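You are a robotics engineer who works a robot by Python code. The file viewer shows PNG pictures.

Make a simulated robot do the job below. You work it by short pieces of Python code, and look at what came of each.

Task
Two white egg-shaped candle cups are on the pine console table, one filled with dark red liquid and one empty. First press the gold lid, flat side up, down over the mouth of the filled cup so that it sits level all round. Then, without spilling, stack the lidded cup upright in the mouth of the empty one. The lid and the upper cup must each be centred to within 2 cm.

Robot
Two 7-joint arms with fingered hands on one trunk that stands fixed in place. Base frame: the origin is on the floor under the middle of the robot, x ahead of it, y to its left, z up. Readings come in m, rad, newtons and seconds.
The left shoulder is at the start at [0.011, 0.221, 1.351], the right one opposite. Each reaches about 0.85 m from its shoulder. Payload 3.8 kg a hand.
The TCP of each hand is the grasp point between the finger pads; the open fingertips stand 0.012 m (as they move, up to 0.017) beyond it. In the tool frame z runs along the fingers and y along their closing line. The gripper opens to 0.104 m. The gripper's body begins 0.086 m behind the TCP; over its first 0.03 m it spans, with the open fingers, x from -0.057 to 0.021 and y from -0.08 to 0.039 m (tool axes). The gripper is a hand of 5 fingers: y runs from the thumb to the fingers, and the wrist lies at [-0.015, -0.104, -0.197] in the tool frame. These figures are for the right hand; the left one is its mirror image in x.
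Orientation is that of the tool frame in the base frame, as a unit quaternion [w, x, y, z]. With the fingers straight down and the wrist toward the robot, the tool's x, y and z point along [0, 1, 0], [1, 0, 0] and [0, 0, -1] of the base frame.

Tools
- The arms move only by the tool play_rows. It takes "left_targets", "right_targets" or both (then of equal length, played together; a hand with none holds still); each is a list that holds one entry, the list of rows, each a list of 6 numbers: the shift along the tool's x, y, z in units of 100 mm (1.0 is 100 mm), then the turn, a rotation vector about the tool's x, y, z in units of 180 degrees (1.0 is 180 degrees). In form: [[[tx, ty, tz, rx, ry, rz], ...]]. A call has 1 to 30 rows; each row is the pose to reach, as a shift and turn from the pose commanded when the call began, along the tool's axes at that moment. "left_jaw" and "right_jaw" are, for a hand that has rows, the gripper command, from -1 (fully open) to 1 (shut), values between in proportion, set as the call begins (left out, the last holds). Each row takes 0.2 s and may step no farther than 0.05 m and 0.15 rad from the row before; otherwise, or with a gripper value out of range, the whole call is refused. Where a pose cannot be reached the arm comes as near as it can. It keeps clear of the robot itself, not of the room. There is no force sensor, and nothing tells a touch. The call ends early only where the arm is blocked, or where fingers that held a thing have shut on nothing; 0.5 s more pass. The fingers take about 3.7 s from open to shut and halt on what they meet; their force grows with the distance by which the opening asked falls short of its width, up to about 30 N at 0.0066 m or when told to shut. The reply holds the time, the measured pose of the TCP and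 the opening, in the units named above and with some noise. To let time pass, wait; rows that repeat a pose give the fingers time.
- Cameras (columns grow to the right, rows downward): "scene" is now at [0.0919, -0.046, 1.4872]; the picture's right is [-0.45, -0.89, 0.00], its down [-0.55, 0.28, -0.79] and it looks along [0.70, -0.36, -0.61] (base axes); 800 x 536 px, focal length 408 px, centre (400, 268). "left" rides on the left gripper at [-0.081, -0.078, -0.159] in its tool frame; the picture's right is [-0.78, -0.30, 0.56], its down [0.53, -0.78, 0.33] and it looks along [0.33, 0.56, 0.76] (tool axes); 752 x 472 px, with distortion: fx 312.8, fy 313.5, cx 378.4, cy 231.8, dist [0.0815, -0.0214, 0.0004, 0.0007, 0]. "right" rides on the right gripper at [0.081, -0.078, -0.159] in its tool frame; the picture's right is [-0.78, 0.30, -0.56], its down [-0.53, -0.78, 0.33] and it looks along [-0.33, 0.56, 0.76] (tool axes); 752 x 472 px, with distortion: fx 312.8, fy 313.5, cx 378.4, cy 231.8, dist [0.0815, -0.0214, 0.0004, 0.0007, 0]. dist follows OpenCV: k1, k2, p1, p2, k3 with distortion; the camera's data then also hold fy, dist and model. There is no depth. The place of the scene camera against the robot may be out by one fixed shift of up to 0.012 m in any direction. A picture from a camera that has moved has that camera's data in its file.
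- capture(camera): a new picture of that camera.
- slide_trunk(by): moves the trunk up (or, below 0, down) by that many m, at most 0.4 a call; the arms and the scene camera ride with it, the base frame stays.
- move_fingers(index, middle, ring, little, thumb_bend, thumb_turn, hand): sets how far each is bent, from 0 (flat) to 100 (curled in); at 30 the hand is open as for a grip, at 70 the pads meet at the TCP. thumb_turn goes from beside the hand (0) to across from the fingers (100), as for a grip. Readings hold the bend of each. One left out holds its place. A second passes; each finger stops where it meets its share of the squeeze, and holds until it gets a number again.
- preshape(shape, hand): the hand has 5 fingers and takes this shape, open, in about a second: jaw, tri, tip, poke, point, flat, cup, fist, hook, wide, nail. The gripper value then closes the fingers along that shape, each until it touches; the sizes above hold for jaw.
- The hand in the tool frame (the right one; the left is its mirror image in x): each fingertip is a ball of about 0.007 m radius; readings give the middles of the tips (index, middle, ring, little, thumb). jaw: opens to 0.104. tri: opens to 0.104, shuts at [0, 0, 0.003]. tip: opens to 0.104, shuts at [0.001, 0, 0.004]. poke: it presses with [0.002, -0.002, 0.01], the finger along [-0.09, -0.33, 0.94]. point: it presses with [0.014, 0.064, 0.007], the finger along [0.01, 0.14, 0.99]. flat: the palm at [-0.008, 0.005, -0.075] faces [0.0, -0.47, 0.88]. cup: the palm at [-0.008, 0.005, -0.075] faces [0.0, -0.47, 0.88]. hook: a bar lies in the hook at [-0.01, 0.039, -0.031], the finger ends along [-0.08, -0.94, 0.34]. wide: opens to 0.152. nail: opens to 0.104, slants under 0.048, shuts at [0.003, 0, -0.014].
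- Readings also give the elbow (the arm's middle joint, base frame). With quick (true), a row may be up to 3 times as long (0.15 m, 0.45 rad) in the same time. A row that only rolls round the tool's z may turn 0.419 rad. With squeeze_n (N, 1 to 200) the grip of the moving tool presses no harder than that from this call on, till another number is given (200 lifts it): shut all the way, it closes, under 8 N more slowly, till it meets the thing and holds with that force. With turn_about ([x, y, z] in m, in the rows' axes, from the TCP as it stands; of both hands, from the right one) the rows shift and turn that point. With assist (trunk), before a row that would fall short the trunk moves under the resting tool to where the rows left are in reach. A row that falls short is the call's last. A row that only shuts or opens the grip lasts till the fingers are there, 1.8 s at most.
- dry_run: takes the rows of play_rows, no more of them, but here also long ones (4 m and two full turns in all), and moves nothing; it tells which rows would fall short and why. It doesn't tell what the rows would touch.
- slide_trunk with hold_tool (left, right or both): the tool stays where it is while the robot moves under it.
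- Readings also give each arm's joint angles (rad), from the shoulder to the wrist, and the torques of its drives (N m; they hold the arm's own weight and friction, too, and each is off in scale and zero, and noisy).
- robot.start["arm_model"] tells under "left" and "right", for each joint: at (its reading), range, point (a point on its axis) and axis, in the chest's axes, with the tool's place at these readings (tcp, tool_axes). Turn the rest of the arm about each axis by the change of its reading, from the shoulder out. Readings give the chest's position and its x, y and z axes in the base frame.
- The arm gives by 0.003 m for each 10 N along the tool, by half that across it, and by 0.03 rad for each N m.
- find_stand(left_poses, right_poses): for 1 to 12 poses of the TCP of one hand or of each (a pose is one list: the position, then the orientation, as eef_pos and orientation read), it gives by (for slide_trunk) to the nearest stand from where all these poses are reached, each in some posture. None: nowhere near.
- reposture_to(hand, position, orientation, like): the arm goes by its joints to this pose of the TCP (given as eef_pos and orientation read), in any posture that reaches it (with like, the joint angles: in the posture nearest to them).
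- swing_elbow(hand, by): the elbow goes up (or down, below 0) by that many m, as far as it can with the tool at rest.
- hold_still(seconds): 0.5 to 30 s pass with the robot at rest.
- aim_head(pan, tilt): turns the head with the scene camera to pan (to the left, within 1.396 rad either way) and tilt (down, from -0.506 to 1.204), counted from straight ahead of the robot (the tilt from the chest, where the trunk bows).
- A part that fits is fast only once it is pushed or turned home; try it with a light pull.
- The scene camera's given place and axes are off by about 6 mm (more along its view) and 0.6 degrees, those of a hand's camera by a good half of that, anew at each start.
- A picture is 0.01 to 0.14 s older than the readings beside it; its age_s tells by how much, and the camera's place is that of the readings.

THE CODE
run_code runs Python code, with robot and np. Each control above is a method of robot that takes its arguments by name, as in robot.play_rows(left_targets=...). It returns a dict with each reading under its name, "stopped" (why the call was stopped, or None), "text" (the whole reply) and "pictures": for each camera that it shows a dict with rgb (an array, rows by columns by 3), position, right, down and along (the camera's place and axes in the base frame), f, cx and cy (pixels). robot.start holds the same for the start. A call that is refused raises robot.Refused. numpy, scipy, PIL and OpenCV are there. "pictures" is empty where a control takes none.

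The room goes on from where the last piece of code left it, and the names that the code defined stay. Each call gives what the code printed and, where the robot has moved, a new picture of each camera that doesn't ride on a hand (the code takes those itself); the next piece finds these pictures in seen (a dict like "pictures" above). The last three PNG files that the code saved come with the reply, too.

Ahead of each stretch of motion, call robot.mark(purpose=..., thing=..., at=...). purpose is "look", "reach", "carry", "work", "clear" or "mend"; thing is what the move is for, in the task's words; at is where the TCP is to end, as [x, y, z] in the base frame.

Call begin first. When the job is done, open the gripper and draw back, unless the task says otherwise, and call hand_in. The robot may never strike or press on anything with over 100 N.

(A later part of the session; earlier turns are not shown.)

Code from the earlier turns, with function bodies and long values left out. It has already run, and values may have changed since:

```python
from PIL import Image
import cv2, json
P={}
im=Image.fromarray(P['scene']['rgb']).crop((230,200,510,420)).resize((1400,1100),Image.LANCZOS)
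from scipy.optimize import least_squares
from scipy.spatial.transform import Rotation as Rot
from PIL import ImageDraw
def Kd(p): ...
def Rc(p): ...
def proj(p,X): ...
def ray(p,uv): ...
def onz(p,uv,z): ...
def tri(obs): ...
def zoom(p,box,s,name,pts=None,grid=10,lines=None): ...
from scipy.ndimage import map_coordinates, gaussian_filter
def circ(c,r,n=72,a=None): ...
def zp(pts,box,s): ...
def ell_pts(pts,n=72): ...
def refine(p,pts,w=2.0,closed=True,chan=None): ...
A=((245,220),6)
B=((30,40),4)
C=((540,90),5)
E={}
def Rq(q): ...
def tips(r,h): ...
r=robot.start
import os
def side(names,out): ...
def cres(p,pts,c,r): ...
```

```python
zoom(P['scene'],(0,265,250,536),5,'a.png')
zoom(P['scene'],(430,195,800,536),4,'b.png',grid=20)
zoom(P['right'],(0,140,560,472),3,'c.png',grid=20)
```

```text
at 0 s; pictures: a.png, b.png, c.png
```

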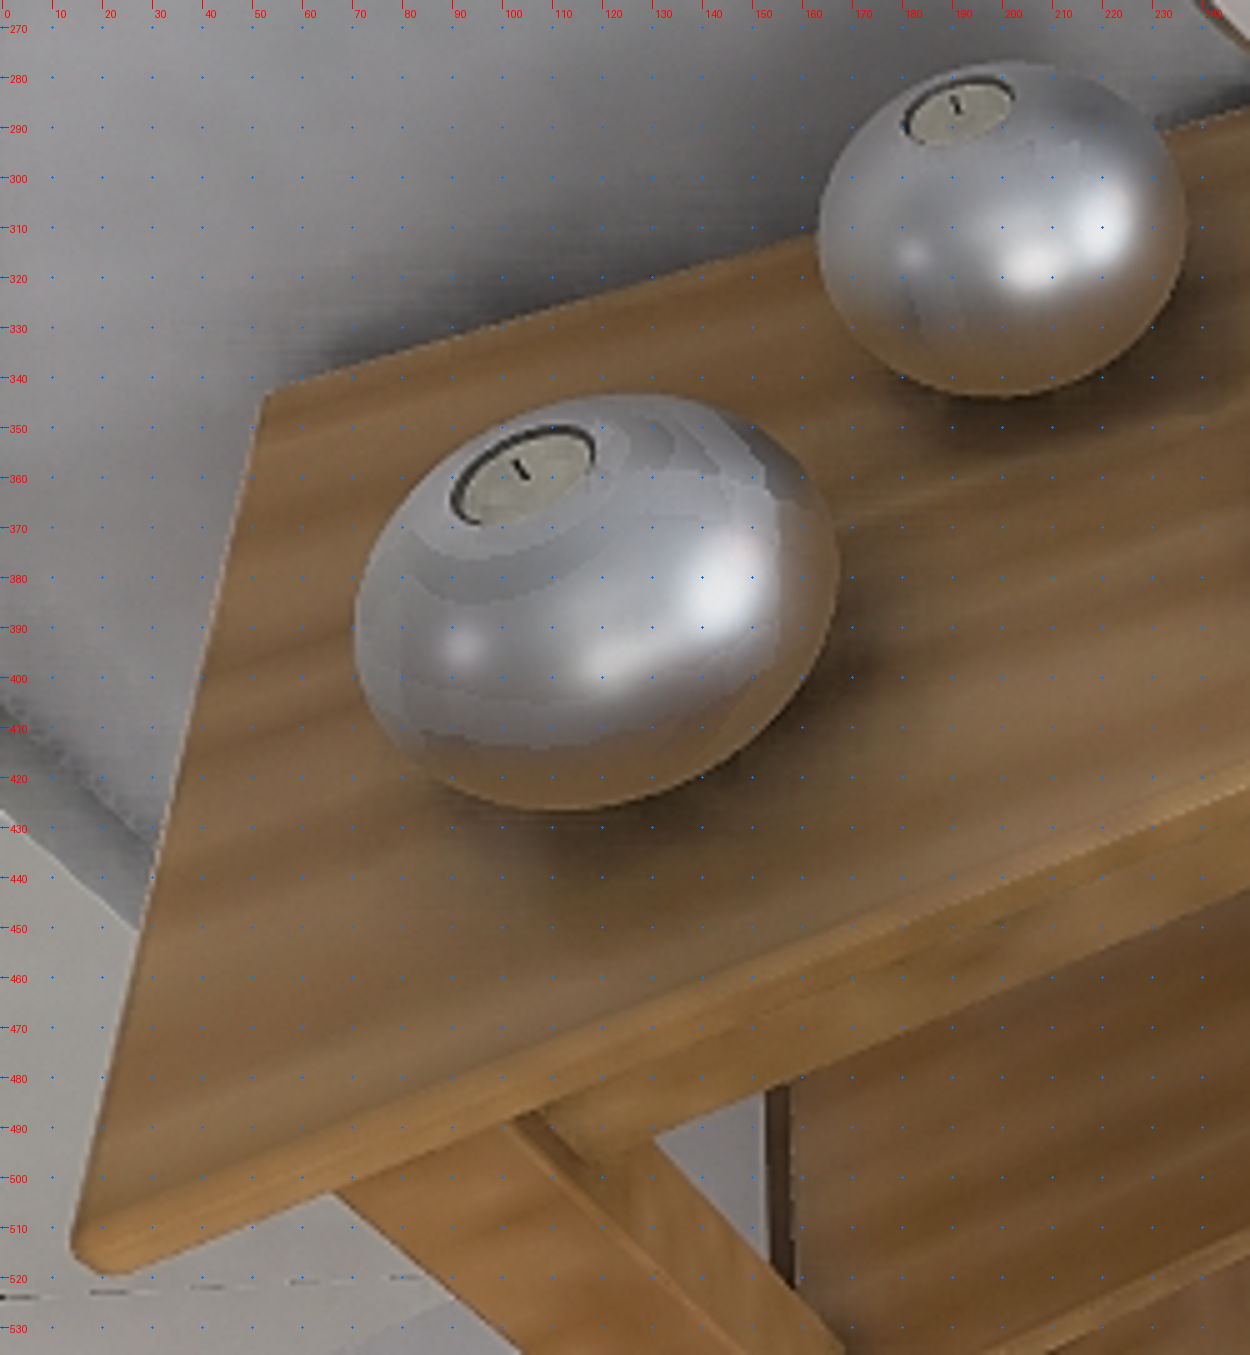

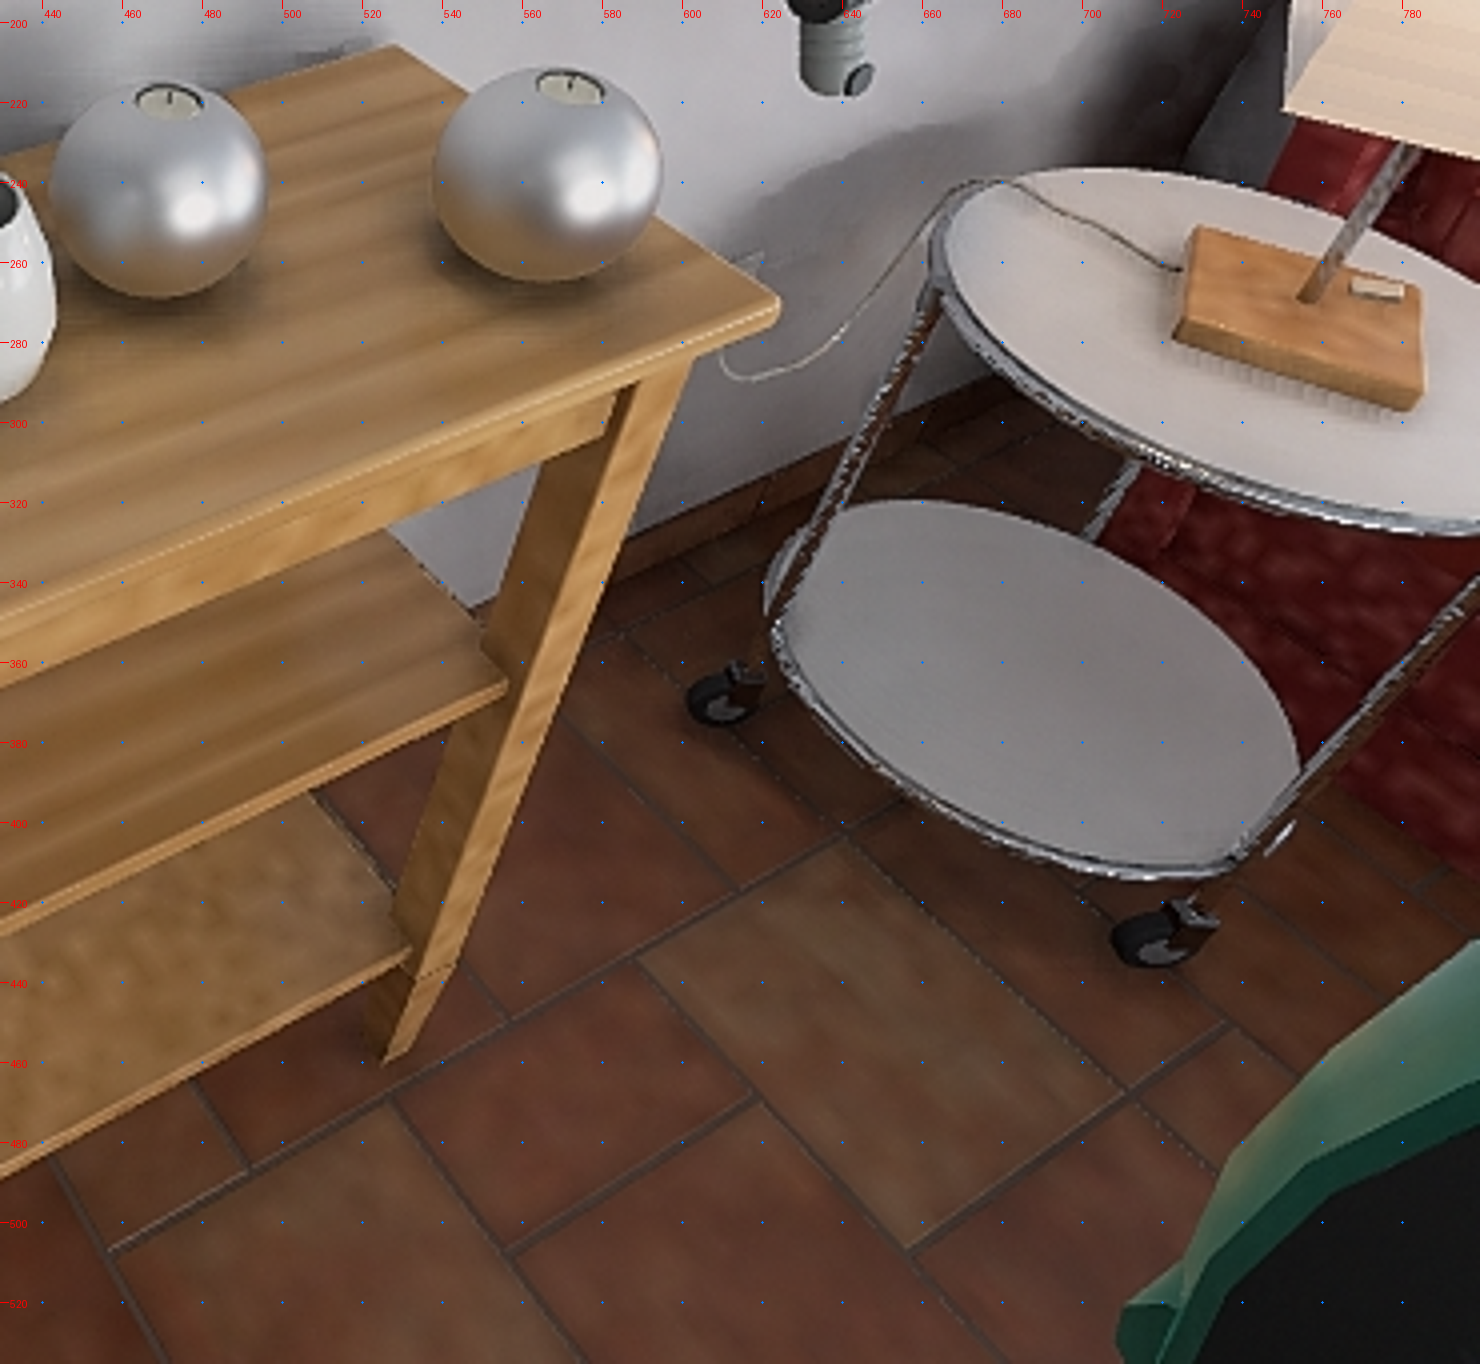

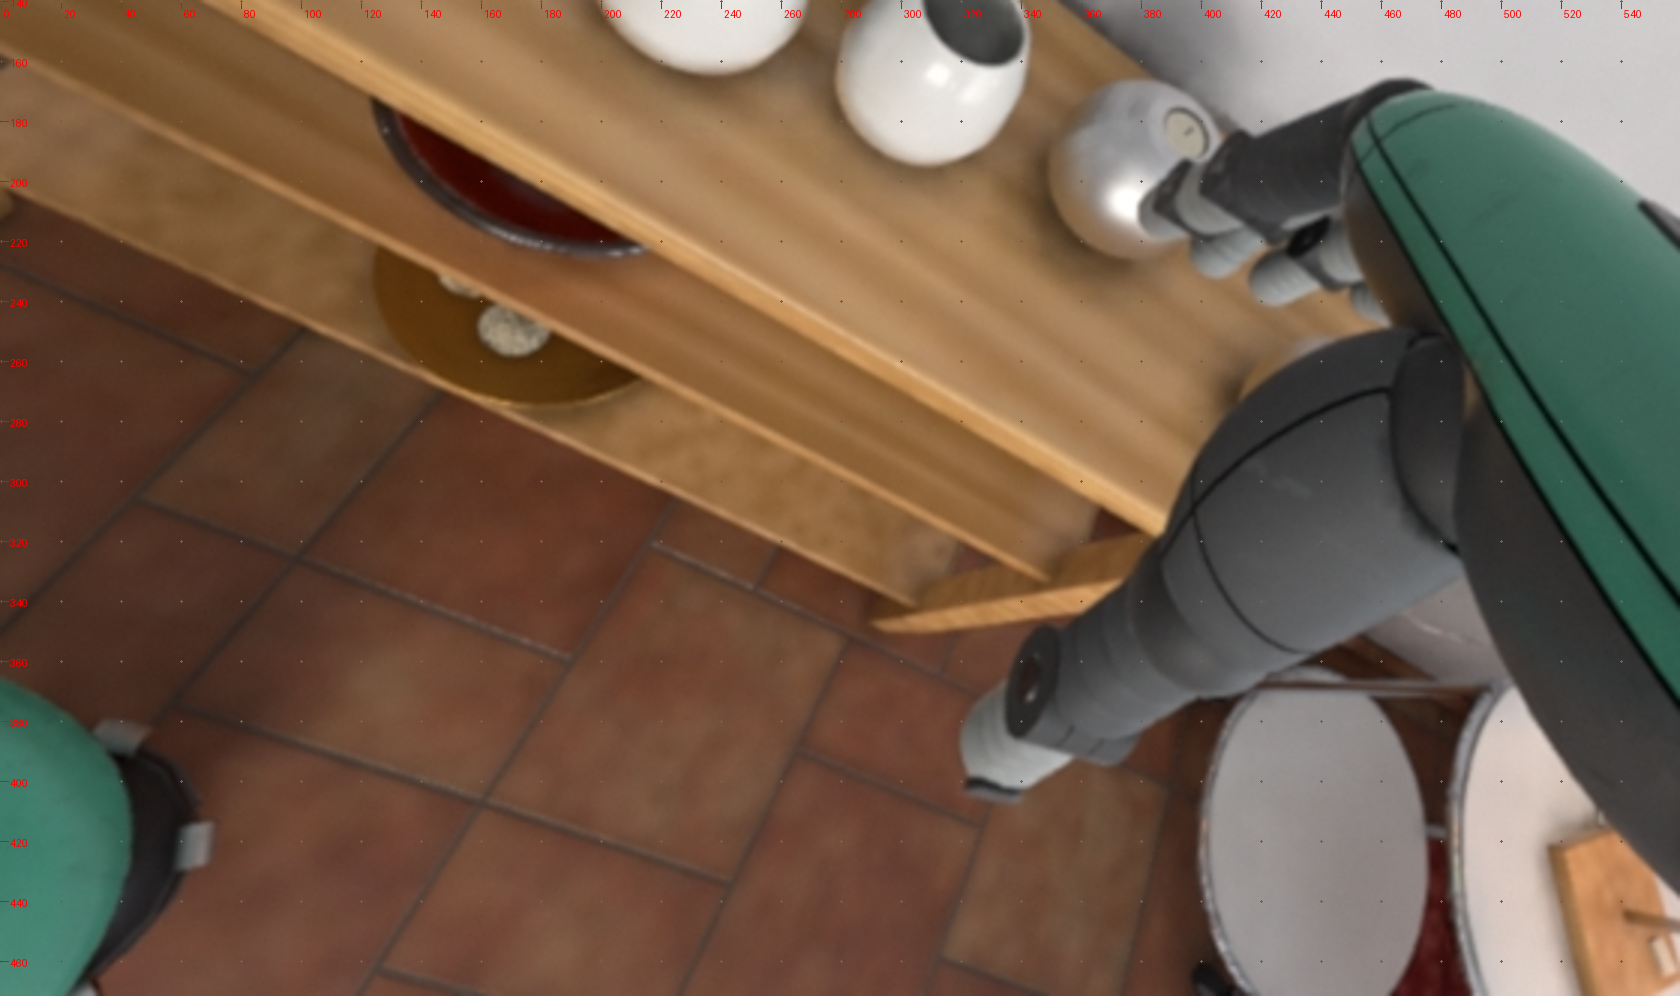

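```python
SB=((430,195),4); RC=((0,140),3); SA=((0,265),5)
z1=lambda pt,Z: zp([pt],*Z)[0]
PT=[]  # (dict picname->uv, z or None, sigma)
for s_,r_ in [((108,1252),(650,545)),((250,1168),(755,590)),((391,1095),(846,634)),((509,1253),(800,750)),((758,1096),(981,826)),((909,1250),(941,958)),((845,832),(1168,789)),((511,1021),(942,677))]:
    PT.append(({'scene':z1(s_,SB),'right':z1(r_,RC)},0.0,0.7))
PT.append(({'scene':z1((384,1062),SB),'right':z1((871,625),RC)},0.0,0.8))
for d in [{'scene':(281.7,253.3),'left':(542.9,141.9)},{'scene':(288.3,242.7),'left':(555.9,121.7)},
 {'scene':(322.8,259.5),'left':(612.3,117.5),'right':(251.3,60)},{'scene':(330.2,248.7),'left':(628.7,96.5),'right':(264,58.5)},
 {'scene':(357,233.5),'left':(694.7,41.9),'right':(299,76.3)},{'scene':(364.2,222.7),'left':(720.3,10.9),'right':(313,75.3)},
 {'scene':(308.7,297),'left':(585.7,176.3),'right':(213.8,74.8)},
 {'scene':z1((956,105),SA),'left':(436.3,226.2)},{'scene':z1((521,470),SA),'left':(392.3,345.3)},{'scene':z1((170,97),SB),'right':(395.7,183)}]:
    PT.append((d,None,0.5))
PT.append(({'scene':z1((263,397),SA),'left':(336.5,275.5)},None,1.0))
PICS={k:(k,P[k]) for k in P}
TIPS=[]
tl,tr=tips(robot.start,'left'),tips(robot.start,'right')
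for i,uv in [(3,(96,184)),(0,(147.5,191)),(4,(142,237))]: TIPS.append(('scene',tl[i],uv,1.5))
for i,uv in [(0,(551.5,169.3)),(1,(562,168)),(2,(573,162.5)),(3,(589,145.5)),(4,(637.5,210.5))]: TIPS.append(('scene',tr[i],uv,1.8))
for i,uv in [(0,(367.5,213.5)),(1,(349.5,227)),(2,(329.5,236)),(4,(422,396))]: TIPS.append(('left',tl[i],uv,3))
for i,uv in [(0,(387,211)),(1,(405,224)),(2,(424,233)),(4,(333,391))]: TIPS.append(('right',tr[i],uv,3))
def corr(p,c):
    R=Rc(p); q=dict(p); q['position']=p['position']+c[:3]@R
    R2=Rot.from_rotvec(c[3:]).as_matrix()@R; q['right'],q['down'],q['along']=R2; return q
CAMS=['scene','left','right']
CIR={'lid':[.6,-.07,.91,.045],'m1':[.644,-.255,1.02,.03],'m2':[.67,-.38,1.02,.03]}
def bundle(verbose=True):
    X0=[tri([(PICS[k][1],v) for k,v in d.items()])[0] for d,_,_ in PT]
    names=list(CIR); nc=4*len(names)
    x0=np.r_[np.zeros(18),np.concatenate([CIR[n] for n in names]),np.concatenate(X0)]
    def f(x):
        cc={c:x[6*i:6*i+6] for i,c in enumerate(CAMS)}
        Q={k:corr(p,cc[c]) for k,(c,p) in PICS.items()}
        res=[cc['scene']/np.array([.008,.008,.01,.008,.008,.008]),cc['left']/np.array([.0025,.0025,.0035,.005,.005,.005]),cc['right']/np.array([.0025,.0025,.0035,.005,.005,.005])]
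        ci={n:x[18+4*i:22+4*i] for i,n in enumerate(names)}
        for (o,k),pts in E.items(): res.append(cres(Q[k],pts,ci[o][:3],ci[o][3])/(0.5*np.sqrt(max(1,len(pts)/8))))
        res.append([(ci['m1'][2]-ci['m2'][2])/.001])
        for j,(d,z,sg) in enumerate(PT):
            X=x[18+nc+3*j:21+nc+3*j]
            for k,uv in d.items(): res.append((proj(Q[k],X)[0]-uv)/sg)
            if z is not None: res.append([(X[2]-z)/.002])
        for k,X,uv,sg in TIPS: res.append((proj(Q[k],X)[0]-uv)/sg)
        return np.concatenate(res)
    s=least_squares(f,x0,loss='soft_l1',f_scale=2,x_scale=0.01); x=s.x
    sd=np.sqrt(np.diag(np.linalg.inv(s.jac.T@s.jac)))
    cc={c:x[6*i:6*i+6] for i,c in enumerate(CAMS)}
    ci={n:x[18+4*i:22+4*i] for i,n in enumerate(names)}
    if verbose:
        print('rms',s.fun.std(),'max',abs(s.fun).max())
        for c in cc: print(c,cc[c].round(4))
        for i,n in enumerate(names): print(n,ci[n].round(4),sd[18+4*i:22+4*i].round(4))
        print(x[18+nc:].reshape(-1,3).round(4)); print(s.fun[-2*len(TIPS):].round(1))
    return cc,ci
CC,CI=bundle()
Q={k:corr(P[k],CC[k]) for k in P}
```

```text
rms 0.38736908307969925 max 1.3448922069673863
scene [-0.002   0.002   0.0134  0.0088  0.0098  0.0021]
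left [-0.0012  0.0011  0.0023  0.0038  0.0005  0.0003]
right [ 0.0028  0.0011 -0.0045  0.0048 -0.0028  0.0031]
lid [ 0.6108 -0.0699  0.8946  0.0446] [0.0017 0.0009 0.0021 0.0002]
m1 [ 0.6645 -0.2539  0.9986  0.0322] [0.0017 0.0009 0.0019 0.0002]
m2 [ 0.699  -0.3862  0.9989  0.0326] [0.002  0.0013 0.002  0.0003]
[[ 5.3500e-01 -4.7340e-01 -0.0000e+00]
 [ 5.3710e-01 -6.2080e-01 -0.0000e+00]
 [ 5.3270e-01 -7.6830e-01  3.0000e-04]
 [ 3.8580e-01 -7.7420e-01 -3.0000e-04]
 [ 3.8470e-01 -1.0663e+00 -0.0000e+00]
 [ 2.3630e-01 -1.0739e+00  1.0000e-04]
 [ 5.3290e-01 -1.3664e+00  2.0000e-04]
 [ 5.3600e-01 -9.2080e-01 -1.0000e-04]
 [ 5.5840e-01 -7.8870e-01 -1.0000e-04]
 [ 7.8940e-01 -1.2800e-01  1.0019e+00]
 [ 7.8940e-01 -1.4660e-01  1.0228e+00]
 [ 7.8980e-01 -2.0870e-01  9.6000e-01]
 [ 7.8980e-01 -2.2660e-01  9.8140e-01]
 [ 7.8960e-01 -2.8850e-01  1.0019e+00]
 [ 7.9020e-01 -3.0700e-01  1.0228e+00]
 [ 7.7350e-01 -1.6220e-01  8.8560e-01]
 [ 7.7150e-01  4.1400e-02  9.9770e-01]
 [ 6.5090e-01  1.7150e-01  9.9730e-01]
 [ 7.2860e-01 -5.3860e-01  1.0030e+00]
 [ 8.7840e-01  3.2010e-01  8.7360e-01]]
[ 0.   0.   0.3  0.7  0.2 -0.1  0.7  0.2  0.6 -0.6  0.7 -0.5 -0.9  0.1
  0.   0.3 -0.1  0.5 -0.1 -0.1 -0.5  0.1 -0.7  0.4  0.1  0.2  0.1  0.
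  0.4  0.7  0.  -1.2]
at 0 s; pictures: none, as the robot has not moved
```

```python
# lid bottom edge
lb=zp([(100,975),(125,1003),(175,1020),(220,1022),(270,1014),(320,990),(360,953),(385,912),(394,870)],*A)
L=CI['lid']
for rr in [L[3],L[3]+.0005]:
    s=least_squares(lambda x:cres(Q['scene'],lb,np.r_[L[:2],x[0]],rr),[.88]); print('lid bottom',s.x,s.fun.round(1))
lb2=zp([(150,256),(200,280),(250,292),(300,294),(345,283),(380,250)],*B)
s=least_squares(lambda x:cres(Q['right'],lb2,np.r_[L[:2],x[0]],L[3]),[.88]); print('lid bottom',s.x,s.fun.round(1))
# silhouettes
S={}
S['m1','scene']=zp([(608,312),(590,355),(573,405),(565,450),(564,490),(570,530),(590,580),(620,618),(670,645),(730,655),(790,646),(840,620),(875,578),(897,525),(905,480),(895,420),(872,365),(850,325),(830,295)],*A)
S['m2','scene']=zp([(935,145),(910,195),(893,250),(886,310),(890,360),(915,415),(960,450),(1035,468),(1110,455),(1160,415),(1188,355),(1196,310),(1190,250),(1172,195),(1148,148)],*A)
S['m1','right']=zp([(760,188),(720,220),(680,265),(663,320),(672,385),(710,450),(770,488),(830,500),(890,487),(940,440),(964,370),(962,310)],*B)
S['m2','right']=zp([(1100,362),(1050,395),(1010,440),(994,500),(1005,560),(1050,603),(1115,621),(1180,603),(1225,555),(1250,490)],*B)
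S['m1','left']=zp([(920,153),(850,190),(780,238),(720,305),(670,375),(650,440),(660,510),(700,595),(770,650),(860,685),(960,700),(1050,700)],*C)
zs=np.arange(.876,1.0,.006)
print(zs.round(3))
for (o,k),pts in S.items():
    print(o,k,np.array([np.linalg.norm(onz(Q[k],pts,z)[:,:2]-CI[o][:2],axis=1).min() for z in zs]).round(4))
# table front edge
for k,pts in [('scene',zp([(400,1063),(700,940),(1000,820)],*A)),('left',zp([(650,1333),(850,1262),(1040,1193)],*C))]:
    print(k,onz(Q[k],pts,.876).round(4))
# clock rim
def onx(p,uv,x):
    v=ray(p,uv); t=(x-p['position'][0])/v[:,0]; return p['position']+v*t[:,None]
print(onx(Q['scene'],[(320,133),(228,215),(401,200),(305,291)],.775).round(3))
```

```text
lid bottom [0.88013091] [ 0.7  0.9  0.1 -0.1  0.1 -0.1 -0.5 -0.6 -0.2]
lid bottom [0.8809801] [ 0.5  0.8  0.2 -0.   0.2 -0.  -0.5 -0.7 -0.4]
lid bottom [0.88204236] [-1.7 -0.3  0.3  0.9  0.8 -0.5]
[0.876 0.882 0.888 0.894 0.9   0.906 0.912 0.918 0.924 0.93  0.936 0.942
 0.948 0.954 0.96  0.966 0.972 0.978 0.984 0.99  0.996]
m1 scene [0.0281 0.0337 0.0393 0.045  0.0496 0.0518 0.0537 0.0545 0.0549 0.0551
 0.0548 0.0541 0.053  0.0523 0.0501 0.0488 0.0466 0.0437 0.042  0.0395
 0.0364]
m2 scene [0.0256 0.0322 0.0388 0.0449 0.0493 0.0525 0.0528 0.0541 0.0542 0.0536
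 0.054  0.0545 0.0521 0.0509 0.0508 0.0489 0.0461 0.0447 0.0436 0.0393
 0.0366]
m1 right [0.0359 0.0396 0.0433 0.0471 0.0502 0.0516 0.0534 0.0553 0.0553 0.0555
 0.0559 0.0547 0.0539 0.0529 0.0503 0.0481 0.0463 0.0451 0.0425 0.0397
 0.0374]
m2 right [0.0373 0.0412 0.0452 0.0483 0.0505 0.0524 0.0545 0.0545 0.0545 0.0549
 0.0552 0.0533 0.0518 0.0508 0.0503 0.0503 0.0472 0.0446 0.0426 0.0412
 0.0406]
m1 left [0.0415 0.0437 0.0459 0.0482 0.0503 0.0523 0.0532 0.0542 0.0554 0.056
 0.0556 0.0544 0.0533 0.0523 0.0515 0.0494 0.0471 0.0442 0.0415 0.0391
 0.0369]
scene [[ 0.5366 -0.0949  0.876 ]
 [ 0.5377 -0.1871  0.876 ]
 [ 0.5378 -0.288   0.876 ]]
left [[ 0.5386 -0.0971  0.876 ]
 [ 0.5391 -0.1359  0.876 ]
 [ 0.5397 -0.1701  0.876 ]]
[[ 0.775 -0.232  1.23 ]
 [ 0.775 -0.054  1.117]
 [ 0.775 -0.386  1.064]
 [ 0.775 -0.157  0.903]]
at 0 s; pictures: none, as the robot has not moved
```

```python
from scipy.spatial.transform import Slerp
def quat(R): q=Rot.from_matrix(R).as_quat(); return [q[3],q[0],q[1],q[2]]
def Rz(d): return Rot.from_euler('z',d,degrees=True).as_matrix()
DOWN=np.array([[0,1,0],[1,0,0],[0,0,-1.]]).T
def Rdown(yaw): return Rz(yaw)@DOWN
def Rside(yaw,tilt):
    t=np.radians(tilt); z=np.array([np.cos(t),0,-np.sin(t)]); x=np.array([np.sin(t),0,np.cos(t)]); return Rz(yaw)@np.c_[x,np.cross(z,x),z]
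def pose(p,R): return [float(v) for v in list(p)+quat(R)]
CMD={'p':np.array(robot.start['right_eef_pos']),'R':DOWN.copy()}
def rows_of(poses,c=None):
    c=c or CMD
    return [[float(v) for v in np.r_[c['R'].T@(np.array(p)-c['p'])*10,Rot.from_matrix(c['R'].T@R).as_rotvec()/np.pi]] for p,R in poses]
for yaw in [0,20]:
    print('lid R',yaw,robot.find_stand(right_poses=[pose([.611,-.07,.894],Rdown(yaw)),pose([.6645,-.254,1.04],Rdown(yaw)),pose([.6645,-.254,.99],Rdown(yaw))])['text'])
print('lid L',robot.find_stand(left_poses=[pose([.611,-.07,.894],Rdown(-35)),pose([.6645,-.254,1.04],Rdown(-35)),pose([.6645,-.254,.99],Rdown(-35))])['text'])
for yaw,tilt in [(-10,30),(-20,30),(-20,20),(-20,40),(-30,30)]:
    print('cup',yaw,tilt,robot.find_stand(right_poses=[pose([.58,-.22,.97],Rside(yaw,tilt)),pose([.672,-.256,.925],Rside(yaw,tilt)),pose([.672,-.256,1.07],Rside(yaw,tilt)),pose([.707,-.39,1.04],Rside(yaw,tilt))])['text'])
print(robot.dry_run(right_targets=[rows_of([([.55,-.15,1.1],Rdown(10)),([.611,-.07,.97],Rdown(10)),([.611,-.07,.89],Rdown(10)),([.62,-.1,1.04],Rdown(10)),([.6645,-.254,1.04],Rdown(0)),([.6645,-.254,.985],Rdown(0)),([.64,-.25,1.06],Rdown(0)),([.58,-.22,.98],Rside(-20,30)),([.672,-.256,.925],Rside(-20,30)),([.707,-.39,1.04],Rside(-20,30))])])['text'])
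```

```text
lid R 0 by: -0.3
lid R 20 by: -0.3
lid L by: None
cup -10 30 by: -0.2
cup -20 30 by: -0.3
cup -20 20 by: -0.3
cup -20 40 by: -0.3
cup -30 30 by: -0.3
right hand would fall short: row 9, 10 (row 9: joint 7 at its end (1 is at the shoulder); short by 0.029 m and 0.0 rad; another posture of the arm reaches the last pose; with assist the robot looks for a place from which the rows are in reach)
right fingertips at the last pose, as now bent (base frame): [[0.692, -0.446, 1.043], [0.685, -0.445, 1.028], [0.674, -0.441, 1.015], [0.652, -0.43, 1.011], [0.729, -0.335, 1.038]]
at 0 s; pictures: scene
```

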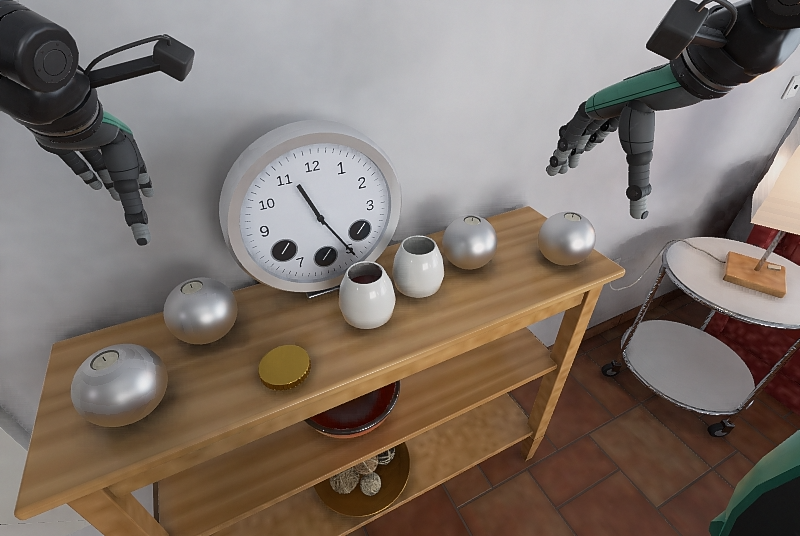

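```python
AM=robot.start['arm_model']['right']
AT=np.array(AM['at']);RNG=np.array(AM['range']);JP=np.array(AM['point']);JA=np.array(AM['axis']);JA/=np.linalg.norm(JA,axis=1)[:,None]
CH={'p':np.array(robot.start['chest position']),'R':np.array(robot.start['chest axes']).T}
def fk(q,ch=None):
    ch=ch or CH
    R=ch['R'].copy();t=ch['p'].copy();ps=[];ax=[]
    for i in range(7):
        ps.append(R@JP[i]+t);ax.append(R@JA[i])
        Ri=Rot.from_rotvec(JA[i]*(q[i]-AT[i])).as_matrix()
        t=t+R@(JP[i]-Ri@JP[i]);R=R@Ri
    p=R@np.array(AM['tcp'])+t;Rt=R@np.array(AM['tool_axes']).T
    ps=np.array(ps);ax=np.array(ax)
    return p,Rt,np.vstack([np.cross(ax,p-ps).T,ax.T]),ps
def ik(q,p,R,ch=None,n=30):
    q=np.array(q,float)
    for _ in range(n):
        a,b,J,_p=fk(q,ch);e=np.r_[p-a,Rot.from_matrix(R@b.T).as_rotvec()]
        if np.linalg.norm(e)<1e-4:break
        q=np.clip(q+J.T@np.linalg.solve(J@J.T+1e-4*np.eye(6),e).clip(-50,50),RNG[:,0],RNG[:,1])
    return q,np.linalg.norm(e)
def sim(q,poses,ch=None):
    p0,R0,_,_=fk(q,ch)
    for p,R in poses:
        p=np.array(p);sl=Slerp([0,1],Rot.from_matrix([R0,R]))
        for s in np.linspace(0,1,12)[1:]: q,e=ik(q,p0+(p-p0)*s,sl(s).as_matrix(),ch)
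        ps=fk(q,ch)[3]
        print(p.round(3),q.round(2),round(e,4),'elbow',ps[3].round(2),'wrist',ps[5].round(2),'ext',np.linalg.norm(ps[5]-ps[1]).round(3));p0,R0=p,R
    return q
q0=np.array(robot.start['right_joint angles'])
for dz in [0,-.12]:
    ch={'p':CH['p']+[0,0,dz],'R':CH['R']}
    q=sim(q0,[([.55,-.15,1.1],Rdown(10)),([.611,-.07,.89],Rdown(10)),([.6645,-.254,1.04],Rdown(0)),([.6645,-.254,.985],Rdown(0))],ch)
    for yaw,tilt in [(-20,30),(0,30),(-10,45)]:
        print(dz,yaw,tilt)
        sim(q,[([.58,-.22,.98],Rside(yaw,tilt)),([.672,-.256,.925],Rside(yaw,tilt)),([.707,-.39,1.04],Rside(yaw,tilt))],ch)
```

```text
[ 0.55 -0.15  1.1 ] [-0.98  2.57  0.65  1.75  1.29 -0.55  1.18] 0.0001 elbow [ 0.24 -0.36  1.47] wrist [ 0.45 -0.18  1.3 ] ext 0.443
[ 0.611 -0.07   0.89 ] [-1.15  2.57  0.65  1.41  0.7  -0.44  1.83] 0.5629 elbow [ 0.25 -0.36  1.43] wrist [ 0.52 -0.25  1.27] ext 0.512
[ 0.664 -0.254  1.04 ] [-1.15  2.57  0.6   1.14  1.78 -0.41  0.71] 0.195 elbow [ 0.25 -0.37  1.43] wrist [ 0.55 -0.32  1.3 ] ext 0.555
[ 0.664 -0.254  0.985] [-1.15  2.57  0.53  1.12  1.71 -0.29  0.83] 0.303 elbow [ 0.25 -0.37  1.43] wrist [ 0.55 -0.34  1.29] ext 0.557
0 -20 30
[ 0.58 -0.22  0.98] [-1.15  2.57  1.09  1.69  0.65 -2.01  3.  ] 0.4623 elbow [ 0.25 -0.36  1.44] wrist [ 0.45 -0.11  1.36] ext 0.457
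[ 0.672 -0.256  0.925] [-1.15  2.57  0.96  1.34  0.69 -1.67  3.  ] 0.4663 elbow [ 0.25 -0.36  1.44] wrist [ 0.53 -0.2   1.36] ext 0.523
[ 0.707 -0.39   1.04 ] [-1.15  2.57  0.82  1.12  0.74 -1.35  3.  ] 0.3253 elbow [ 0.25 -0.36  1.43] wrist [ 0.56 -0.28  1.36] ext 0.557
0 0 30
[ 0.58 -0.22  0.98] [-1.15  2.57  0.97  1.82  0.41 -1.83  3.  ] 0.5671 elbow [ 0.25 -0.36  1.44] wrist [ 0.42 -0.11  1.31] ext 0.428
[ 0.672 -0.256  0.925] [-1.15  2.57  0.9   1.49  0.42 -1.54  3.  ] 0.5868 elbow [ 0.25 -0.36  1.44] wrist [ 0.5  -0.18  1.33] ext 0.496
[ 0.707 -0.39   1.04 ] [-1.15  2.47  0.82  1.32  0.43 -1.13  3.  ] 0.4143 elbow [ 0.24 -0.39  1.43] wrist [ 0.53 -0.28  1.33] ext 0.527
0 -10 45
[ 0.58 -0.22  0.98] [-1.15  2.57  0.91  1.62  0.83 -1.62  3.  ] 0.3275 elbow [ 0.25 -0.36  1.44] wrist [ 0.48 -0.15  1.31] ext 0.471
[ 0.672 -0.256  0.925] [-1.15  2.57  0.79  1.54  0.83 -1.44  3.  ] 0.5433 elbow [ 0.25 -0.36  1.43] wrist [ 0.49 -0.19  1.29] ext 0.487
[ 0.707 -0.39   1.04 ] [-1.15  2.57  0.58  1.05  1.08 -1.01  3.  ] 0.3144 elbow [ 0.25 -0.37  1.43] wrist [ 0.56 -0.34  1.32] ext 0.566
[ 0.55 -0.15  1.1 ] [-0.72  2.57  0.65  1.74  1.73 -0.67  0.85] 0.0001 elbow [ 0.2  -0.36  1.41] wrist [ 0.45 -0.18  1.3 ] ext 0.445
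[ 0.611 -0.07   0.89 ] [-1.15  2.57  0.8   1.43  1.16 -0.55  1.3 ] 0.3449 elbow [ 0.25 -0.36  1.31] wrist [ 0.52 -0.21  1.19] ext 0.508
[ 0.664 -0.254  1.04 ] [-1.15  2.56  0.83  1.16  1.76 -0.71  0.57] 0.0003 elbow [ 0.25 -0.36  1.31] wrist [ 0.56 -0.27  1.24] ext 0.551
[ 0.664 -0.254  0.985] [-1.15  2.57  0.71  1.16  1.79 -0.56  0.62] 0.0773 elbow [ 0.25 -0.36  1.31] wrist [ 0.56 -0.29  1.21] ext 0.552
-0.12 -20 30
[ 0.58 -0.22  0.98] [-1.15  2.57  1.15  1.71  0.7  -2.01  3.  ] 0.3351 elbow [ 0.25 -0.36  1.32] wrist [ 0.45 -0.1   1.26] ext 0.453
[ 0.672 -0.256  0.925] [-1.15  2.57  1.    1.35  0.74 -1.67  3.  ] 0.3286 elbow [ 0.25 -0.36  1.32] wrist [ 0.53 -0.19  1.26] ext 0.522
[ 0.707 -0.39   1.04 ] [-1.15  2.57  0.84  1.11  0.84 -1.34  3.  ] 0.166 elbow [ 0.25 -0.36  1.32] wrist [ 0.57 -0.28  1.25] ext 0.558
-0.12 0 30
[ 0.58 -0.22  0.98] [-1.15  2.52  1.02  1.88  0.48 -1.75  3.  ] 0.3893 elbow [ 0.25 -0.37  1.32] wrist [ 0.41 -0.11  1.2 ] ext 0.415
[ 0.672 -0.256  0.925] [-1.15  2.57  0.93  1.51  0.49 -1.46  3.  ] 0.4071 elbow [ 0.25 -0.36  1.32] wrist [ 0.5  -0.17  1.21] ext 0.493
[ 0.707 -0.39   1.04 ] [-1.15  2.45  0.81  1.33  0.6  -1.06  3.  ] 0.1693 elbow [ 0.24 -0.39  1.31] wrist [ 0.53 -0.28  1.2 ] ext 0.525
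-0.12 -10 45
[ 0.58 -0.22  0.98] [-1.15  2.57  0.98  1.67  0.92 -1.66  3.  ] 0.1799 elbow [ 0.25 -0.36  1.32] wrist [ 0.46 -0.13  1.21] ext 0.461
[ 0.672 -0.256  0.925] [-1.15  2.57  0.84  1.29  0.97 -1.36  3.  ] 0.2717 elbow [ 0.25 -0.36  1.32] wrist [ 0.54 -0.23  1.22] ext 0.531
[ 0.707 -0.39   1.04 ] [-1.15  2.57  0.71  1.06  1.14 -1.12  2.85] 0.1761 elbow [ 0.25 -0.36  1.31] wrist [ 0.57 -0.32  1.22] ext 0.565
at 0 s; pictures: none, as the robot has not moved
```

```python
def ikp(q,p,R,ch=None,qn=np.array([.6,.7,-.5,1.3,1.0,-.8,.5]),w=np.array([1,1,.5,.3,.2,.2,.2])*.003):
    def f(x):
        a,b,_,_=fk(x,ch); return np.r_[a-p,0.3*Rot.from_matrix(R@b.T).as_rotvec(),w*(x-qn)]
    s=least_squares(f,np.clip(q,RNG[:,0]+.01,RNG[:,1]-.01),bounds=(RNG[:,0],RNG[:,1]),max_nfev=60); return s.x,np.linalg.norm(s.fun[:6])
for dz in [0,-.15]:
    ch={'p':CH['p']+[0,0,dz],'R':CH['R']}; q=np.array([.6,.7,-.5,1.3,1.0,-.8,.5])
    for p,R in [([.55,-.15,1.1],Rdown(10)),([.611,-.07,.89],Rdown(10)),([.6645,-.254,1.04],Rdown(0)),([.6645,-.254,.985],Rdown(0)),([.58,-.22,.98],Rside(-15,30)),([.672,-.256,.925],Rside(-15,30)),([.707,-.39,1.04],Rside(-15,30))]:
        q,e=ikp(q,np.array(p),R,ch); ps=fk(q,ch)[3]
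        print(dz,p,q.round(2),round(e,4),'elbow',ps[3].round(2),'wrist',ps[5].round(2),'ext',np.linalg.norm(ps[5]-ps[1]).round(3))
for yaw,tilt in [(-15,30),(0,30),(-15,45),(-15,20)]:
    Rs=Rside(yaw,tilt)
    print(yaw,tilt,robot.dry_run(right_targets=[rows_of([([.55,-.15,1.1],Rdown(10)),([.611,-.07,.97],Rdown(10)),([.611,-.07,.89],Rdown(10)),([.62,-.1,1.04],Rdown(10)),([.6645,-.254,1.04],Rdown(0)),([.6645,-.254,.985],Rdown(0)),([.64,-.25,1.06],Rdown(0)),([.58,-.22,.98],Rs),([.672,-.256,.925],Rs),([.707,-.39,1.04],Rs)])])['text'].split('\n')[0])
```

```text
0 [0.55, -0.15, 1.1] [ 0.74  0.56 -0.63  1.75  0.6  -1.43  0.48] 0.0 elbow [ 0.2  -0.36  1.18] wrist [ 0.45 -0.18  1.3 ] ext 0.443
0 [0.611, -0.07, 0.89] [ 0.78  0.2  -0.9   0.97  0.4  -0.85  0.51] 0.0 elbow [ 0.23 -0.26  1.15] wrist [ 0.51 -0.1   1.09] ext 0.576
0 [0.6645, -0.254, 1.04] [ 0.91  0.45 -0.6   1.08  0.58 -1.12  0.28] 0.0 elbow [ 0.24 -0.33  1.2 ] wrist [ 0.56 -0.27  1.24] ext 0.562
0 [0.6645, -0.254, 0.985] [ 0.87  0.42 -0.65  0.97  0.57 -0.98  0.27] 0.0 elbow [ 0.24 -0.32  1.19] wrist [ 0.56 -0.27  1.18] ext 0.576
0 [0.58, -0.22, 0.98] [ 0.62  0.3  -1.    1.29 -0.47 -1.68  2.98] 0.0 elbow [ 0.19 -0.28  1.13] wrist [ 0.43 -0.07  1.07] ext 0.531
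0 [0.672, -0.256, 0.925] [ 0.77 -0.2   0.11  0.43 -1.53 -1.03  3.  ] 0.0078 elbow [ 0.23 -0.16  1.16] wrist [ 0.52 -0.11  1.02] ext 0.618
0 [0.707, -0.39, 1.04] [ 0.82  0.25 -0.5   0.79 -0.63 -1.15  2.69] 0.0001 elbow [ 0.24 -0.28  1.17] wrist [ 0.56 -0.24  1.13] ext 0.595
-0.15 [0.55, -0.15, 1.1] [ 1.03  0.46 -0.52  1.72  0.69 -1.76  0.43] 0.0 elbow [ 0.25 -0.34  1.08] wrist [ 0.45 -0.18  1.3 ] ext 0.451
-0.15 [0.611, -0.07, 0.89] [ 0.87  0.3  -0.8   1.33  0.47 -1.23  0.5 ] 0.0 elbow [ 0.24 -0.29  1.03] wrist [ 0.51 -0.1   1.09] ext 0.525
-0.15 [0.6645, -0.254, 1.04] [ 1.11  0.43 -0.51  1.15  0.58 -1.43  0.24] 0.0 elbow [ 0.27 -0.33  1.1 ] wrist [ 0.56 -0.27  1.24] ext 0.552
-0.15 [0.6645, -0.254, 0.985] [ 1.02  0.45 -0.54  1.16  0.58 -1.33  0.26] 0.0 elbow [ 0.25 -0.33  1.08] wrist [ 0.56 -0.27  1.18] ext 0.551
-0.15 [0.58, -0.22, 0.98] [ 0.72  0.36 -0.86  1.63 -0.45 -1.92  2.66] 0.0 elbow [ 0.21 -0.3   1.  ] wrist [ 0.43 -0.07  1.07] ext 0.468
-0.15 [0.672, -0.256, 0.925] [ 0.84  0.24 -0.83  1.1  -0.45 -1.56  2.76] 0.0 elbow [ 0.24 -0.27  1.02] wrist [ 0.53 -0.11  1.01] ext 0.56
-0.15 [0.707, -0.39, 1.04] [ 0.95  0.41 -0.59  1.13 -0.37 -1.43  2.44] 0.0 elbow [ 0.25 -0.32  1.06] wrist [ 0.56 -0.24  1.13] ext 0.556
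-15 30 right hand would fall short: row 9 (row 9: joint 7 at its end (1 is at the shoulder); short by 0.015 m and 0.0 rad; another posture of the arm reaches the last pose; with assist the robot looks for a place from which the rows are in reach)
0 30 every row is in reach
-15 45 right hand would fall short: row 9 (row 9: the arm is stretched; short by 0.006 m and 0.0 rad; another posture of the arm reaches the last pose; with assist the robot looks for a place from which the rows are in reach)
-15 20 right hand would fall short: row 9, 10 (row 9: joint 7 at its end (1 is at the shoulder); short by 0.065 m and 0.0 rad; another posture of the arm reaches the last pose; with assist the robot looks for a place from which the rows are in reach)
at 0 s; pictures: scene
```

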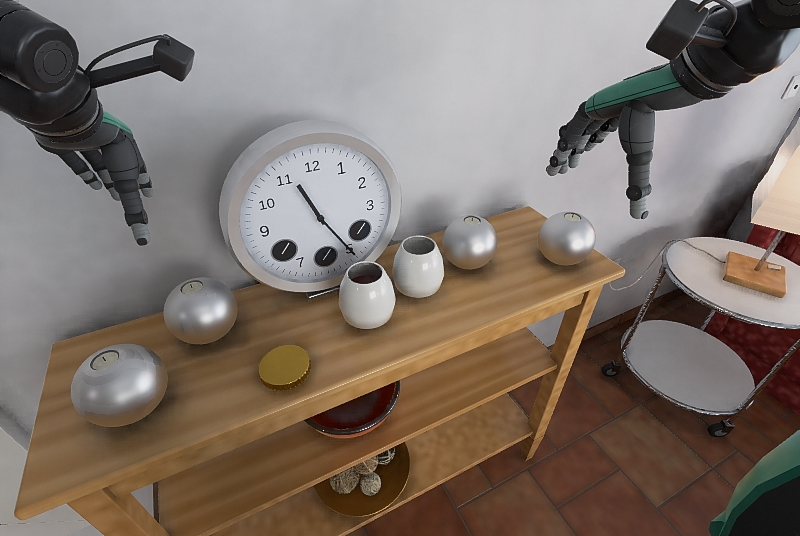

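```python
robot.mark(purpose='reach',thing='gold lid',at=[0.611,-0.07,0.895])
r=robot.slide_trunk(by=-0.15,hold_tool='left'); print(r['text'])
def snap(tag,cams=('scene','left','right')):
    for c in cams:
        p=robot.capture(camera=c)['pictures'][c]; PICS[c+tag]=(c,p); Q[c+tag]=corr(p,CC[c])
snap('1')
def over(k): return np.vstack([proj(Q[k],circ(CI[o][:3],CI[o][3],36)) for o in CI])
zoom(Q['scene1'],(200,130,500,400),4,'a.png',over('scene1'),0)
```

```text
time: 2.7
left_eef_pos: [0.6152, 0.0371, 1.235]
left_orientation: [0.001, 0.707, 0.707, 0.0]
left_opening: 0.1037
left_shape: jaw
left_bend: [30.0, 30.0, 30.0, 30.0, 30.0, 97.0]
left_fingertips: [[-0.0058, 0.0574, 0.0037], [0.0107, 0.0583, 0.0037], [0.0281, 0.0597, -0.0001], [0.0432, 0.0571, -0.0189], [0.0003, -0.0585, 0.0018]]
left_joint angles: [1.761, 0.169, -0.92, 1.131, 0.84, -1.758, 0.709]
left_joint torques: [17.69, 0.85, 6.19, 1.81, -0.4, 0.64, 0.09]
left_elbow: [0.325, 0.2461, 1.2412]
right_eef_pos: [0.3798, -0.4326, 1.1132]
right_orientation: [0.0, 0.707, 0.708, -0.001]
right_opening: 0.1038
right_shape: jaw
right_bend: [30.0, 30.0, 30.0, 30.0, 30.0, 97.0]
right_fingertips: [[0.0062, 0.0583, 0.0028], [-0.0114, 0.059, 0.0031], [-0.0283, 0.0585, -0.0008], [-0.0428, 0.0573, -0.0192], [0.0005, -0.0588, 0.002]]
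right_joint angles: [0.993, 2.098, -0.728, 2.149, 1.827, -0.958, 0.236]
right_joint torques: [3.76, 6.47, 5.71, -2.86, -0.12, 0.69, -0.07]
right_elbow: [-0.0492, -0.4836, 1.2915]
trunk travel left (down, up): [-0.27, 0.186]
chest position: [-0.0038, -0.0006, 1.1985]
chest axes: [[0.9957, 0.0, -0.0927], [0.0, 1.0, 0.0001], [0.0927, -0.0001, 0.9957]]
head pan, tilt: [-0.471, 0.654]
at 3 s; pictures: scene, a.png
```

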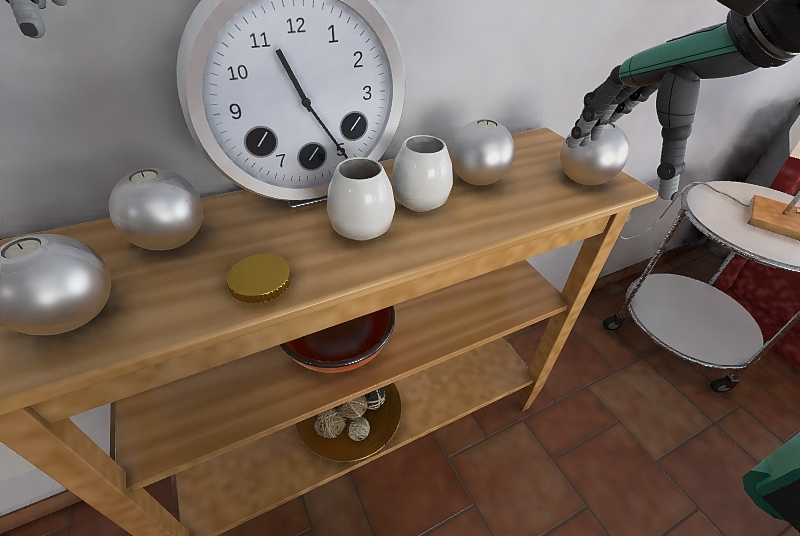

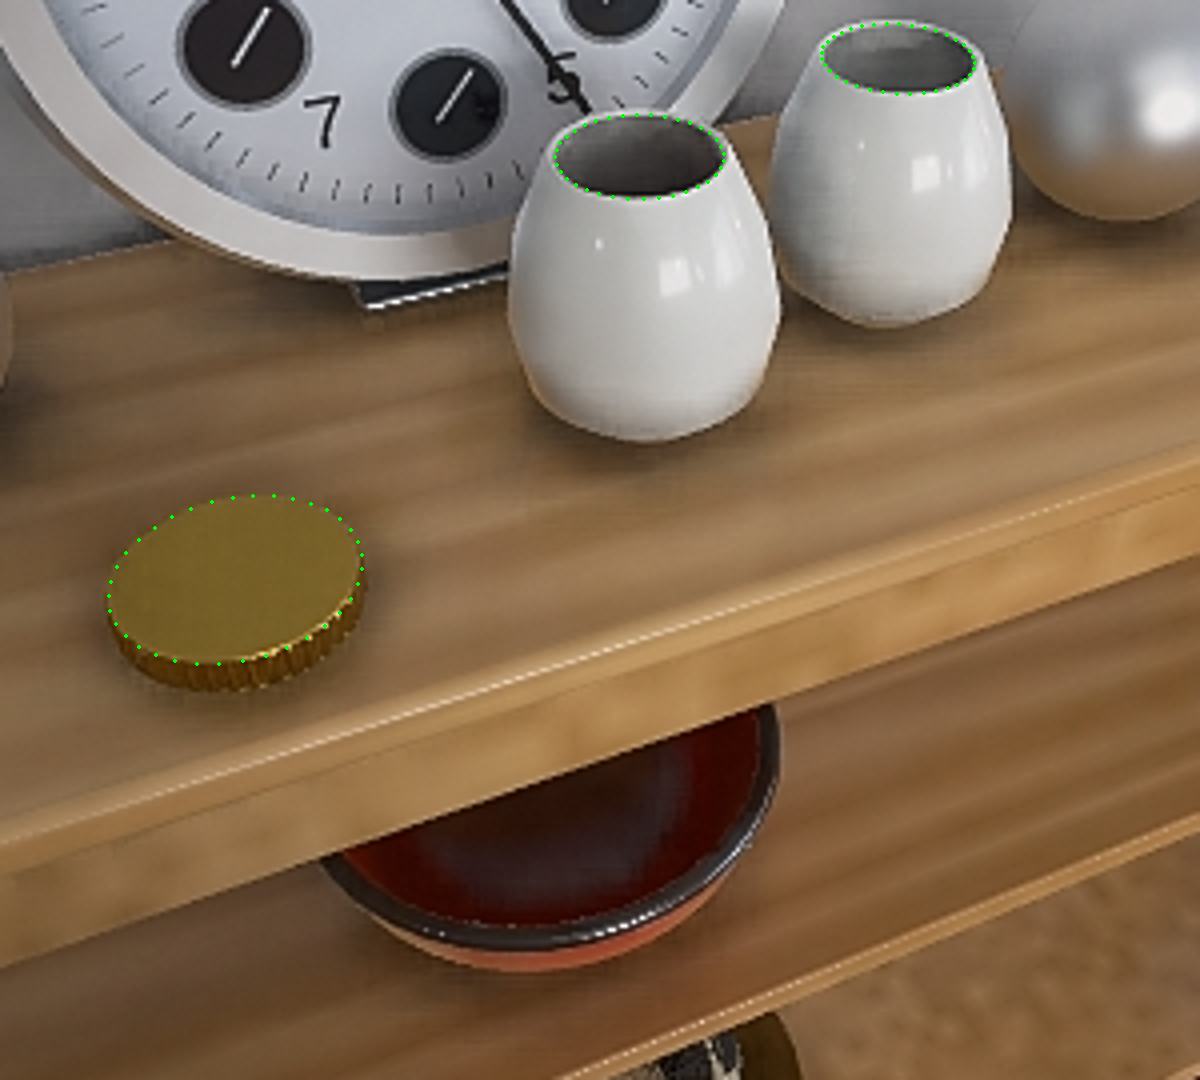

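```python
def upd(r):
    global LAST; LAST=r
    CH['p']=np.array(r['chest position']); CH['R']=np.array(r['chest axes']).T
def brief(r):
    Rm=Rq(r['right_orientation'])
    print('t',r['time'],'stop',r['stopped'],'pos',np.array(r['right_eef_pos']),'err mm',((np.array(r['right_eef_pos'])-CMD['p'])*1000).round(1),'rot err deg',np.degrees(Rot.from_matrix(Rm@CMD['R'].T).as_rotvec()).round(2),'open',r['right_opening'],'bend',r['right_bend'])
    print('   q',r['right_joint angles'],'tau',r['right_joint torques'],'elbow',r['right_elbow'],'chest',r['chest position'])
    print('   tips',r['right_fingertips'])
def play(poses,jaw=None,**kw):
    if jaw is not None: kw['right_jaw']=jaw
    r=robot.play_rows(right_targets=[rows_of(poses)],**kw)
    CMD['p']=np.array(poses[-1][0],float); CMD['R']=poses[-1][1]; upd(r); brief(r)
    if r['stopped']: print(r['text'])
    return r
def ease(n):
    t=np.arange(1,n+1)/n; return t*t*(3-2*t)
def curve(ctrl,R1,n,rot=(0,1)):
    from math import comb
    pts=np.array([CMD['p']]+[np.array(c,float) for c in ctrl]); k=len(pts)-1
    u=np.linspace(0,1,400); Bz=sum(comb(k,i)*np.outer(u**i*(1-u)**(k-i),pts[i]) for i in range(k+1))
    L=np.r_[0,np.cumsum(np.linalg.norm(np.diff(Bz,axis=0),axis=1))]+1e-9*u; L/=L[-1]
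    sl=Slerp([0,1],Rot.from_matrix([CMD['R'],R1]))
    return [(np.array([np.interp(s,L,Bz[:,j]) for j in range(3)]),sl(np.clip((s-rot[0])/(rot[1]-rot[0]),0,1)).as_matrix()) for s in ease(n)]
upd(r); CMD['p']=np.array([0.380,-0.4328,1.1135])
Rs=Rside(-15,30)
d=robot.dry_run(right_targets=[rows_of([([.55,-.15,1.05],Rdown(10)),([.611,-.07,.97],Rdown(10)),([.611,-.07,.89],Rdown(10)),([.62,-.1,1.04],Rdown(10)),([.6645,-.254,1.04],Rdown(10)),([.6645,-.254,.985],Rdown(10)),([.64,-.25,1.06],Rdown(0)),([.58,-.22,.98],Rs),([.672,-.256,.925],Rs),([.707,-.39,1.04],Rs)])])['text']; print(d)
if d.startswith('every'):
    robot.mark(purpose='reach',thing='gold lid',at=[0.611,-0.069,0.94])
    r=robot.preshape(shape='tri',hand='right'); brief(r)
    RL=Rdown(10)
    r=play(curve([[.5,-.24,1.09],[.6105,-.0685,1.04],[.6105,-.0685,.94]],RL,16),jaw=-1)
    snap('2')
    zoom(Q['right2'],(0,0,752,472),2,'b.png',np.vstack([over('right2'),proj(Q['right2'],tips(r,'right'))]),0)
    zoom(Q['scene2'],(170,130,470,330),4,'a.png',np.vstack([over('scene2'),proj(Q['scene2'],tips(r,'right'))]),0)
    zoom(Q['left2'],(450,80,752,472),3,'c.png',np.vstack([over('left2'),proj(Q['left2'],tips(r,'right'))]),0)
```

```text
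every row is in reach
right fingertips at the last pose, as now bent (base frame): [[0.698, -0.448, 1.043], [0.69, -0.447, 1.028], [0.678, -0.444, 1.015], [0.656, -0.435, 1.012], [0.724, -0.334, 1.038]]
t 3.6 stop None pos [ 0.38   -0.4326  1.1127] err mm [ 0.   0.2 -0.8] rot err deg [-0.08  0.08  0.08] open 0.1019 bend [31.0, 30.0, 92.0, 92.0, 30.0, 97.0]
   q [0.991, 2.098, -0.728, 2.147, 1.826, -0.958, 0.236] tau [3.35, 7.04, 5.47, -2.81, -0.12, 0.75, -0.08] elbow [-0.0492, -0.4836, 1.2915] chest [-0.0038, -0.0006, 1.1989]
   tips [[0.0085, 0.0575, 0.0031], [-0.0095, 0.0595, 0.0039], [-0.0263, -0.0071, -0.0499], [-0.0366, -0.0098, -0.055], [0.0005, -0.0588, 0.002]]
t 7.3 stop None pos [ 0.6101 -0.0668  0.9392] err mm [-0.4  1.7 -0.8] rot err deg [ 0.07  0.09 -0.34] open 0.1019 bend [31.0, 30.0, 95.0, 96.0, 30.0, 97.0]
   q [1.077, 0.422, -0.929, 1.515, 0.609, -1.346, 0.648] tau [15.52, 0.79, 4.91, 3.98, -0.52, 0.71, -0.03] elbow [0.2746, -0.3203, 1.0575] chest [-0.0031, -0.0003, 1.1997]
   tips [[0.0085, 0.0575, 0.0031], [-0.0095, 0.0595, 0.0039], [-0.0243, -0.0072, -0.0558], [-0.0371, -0.0085, -0.0617], [0.0, -0.0598, 0.0024]]
at 7 s; pictures: scene, b.png, a.png, c.png
```

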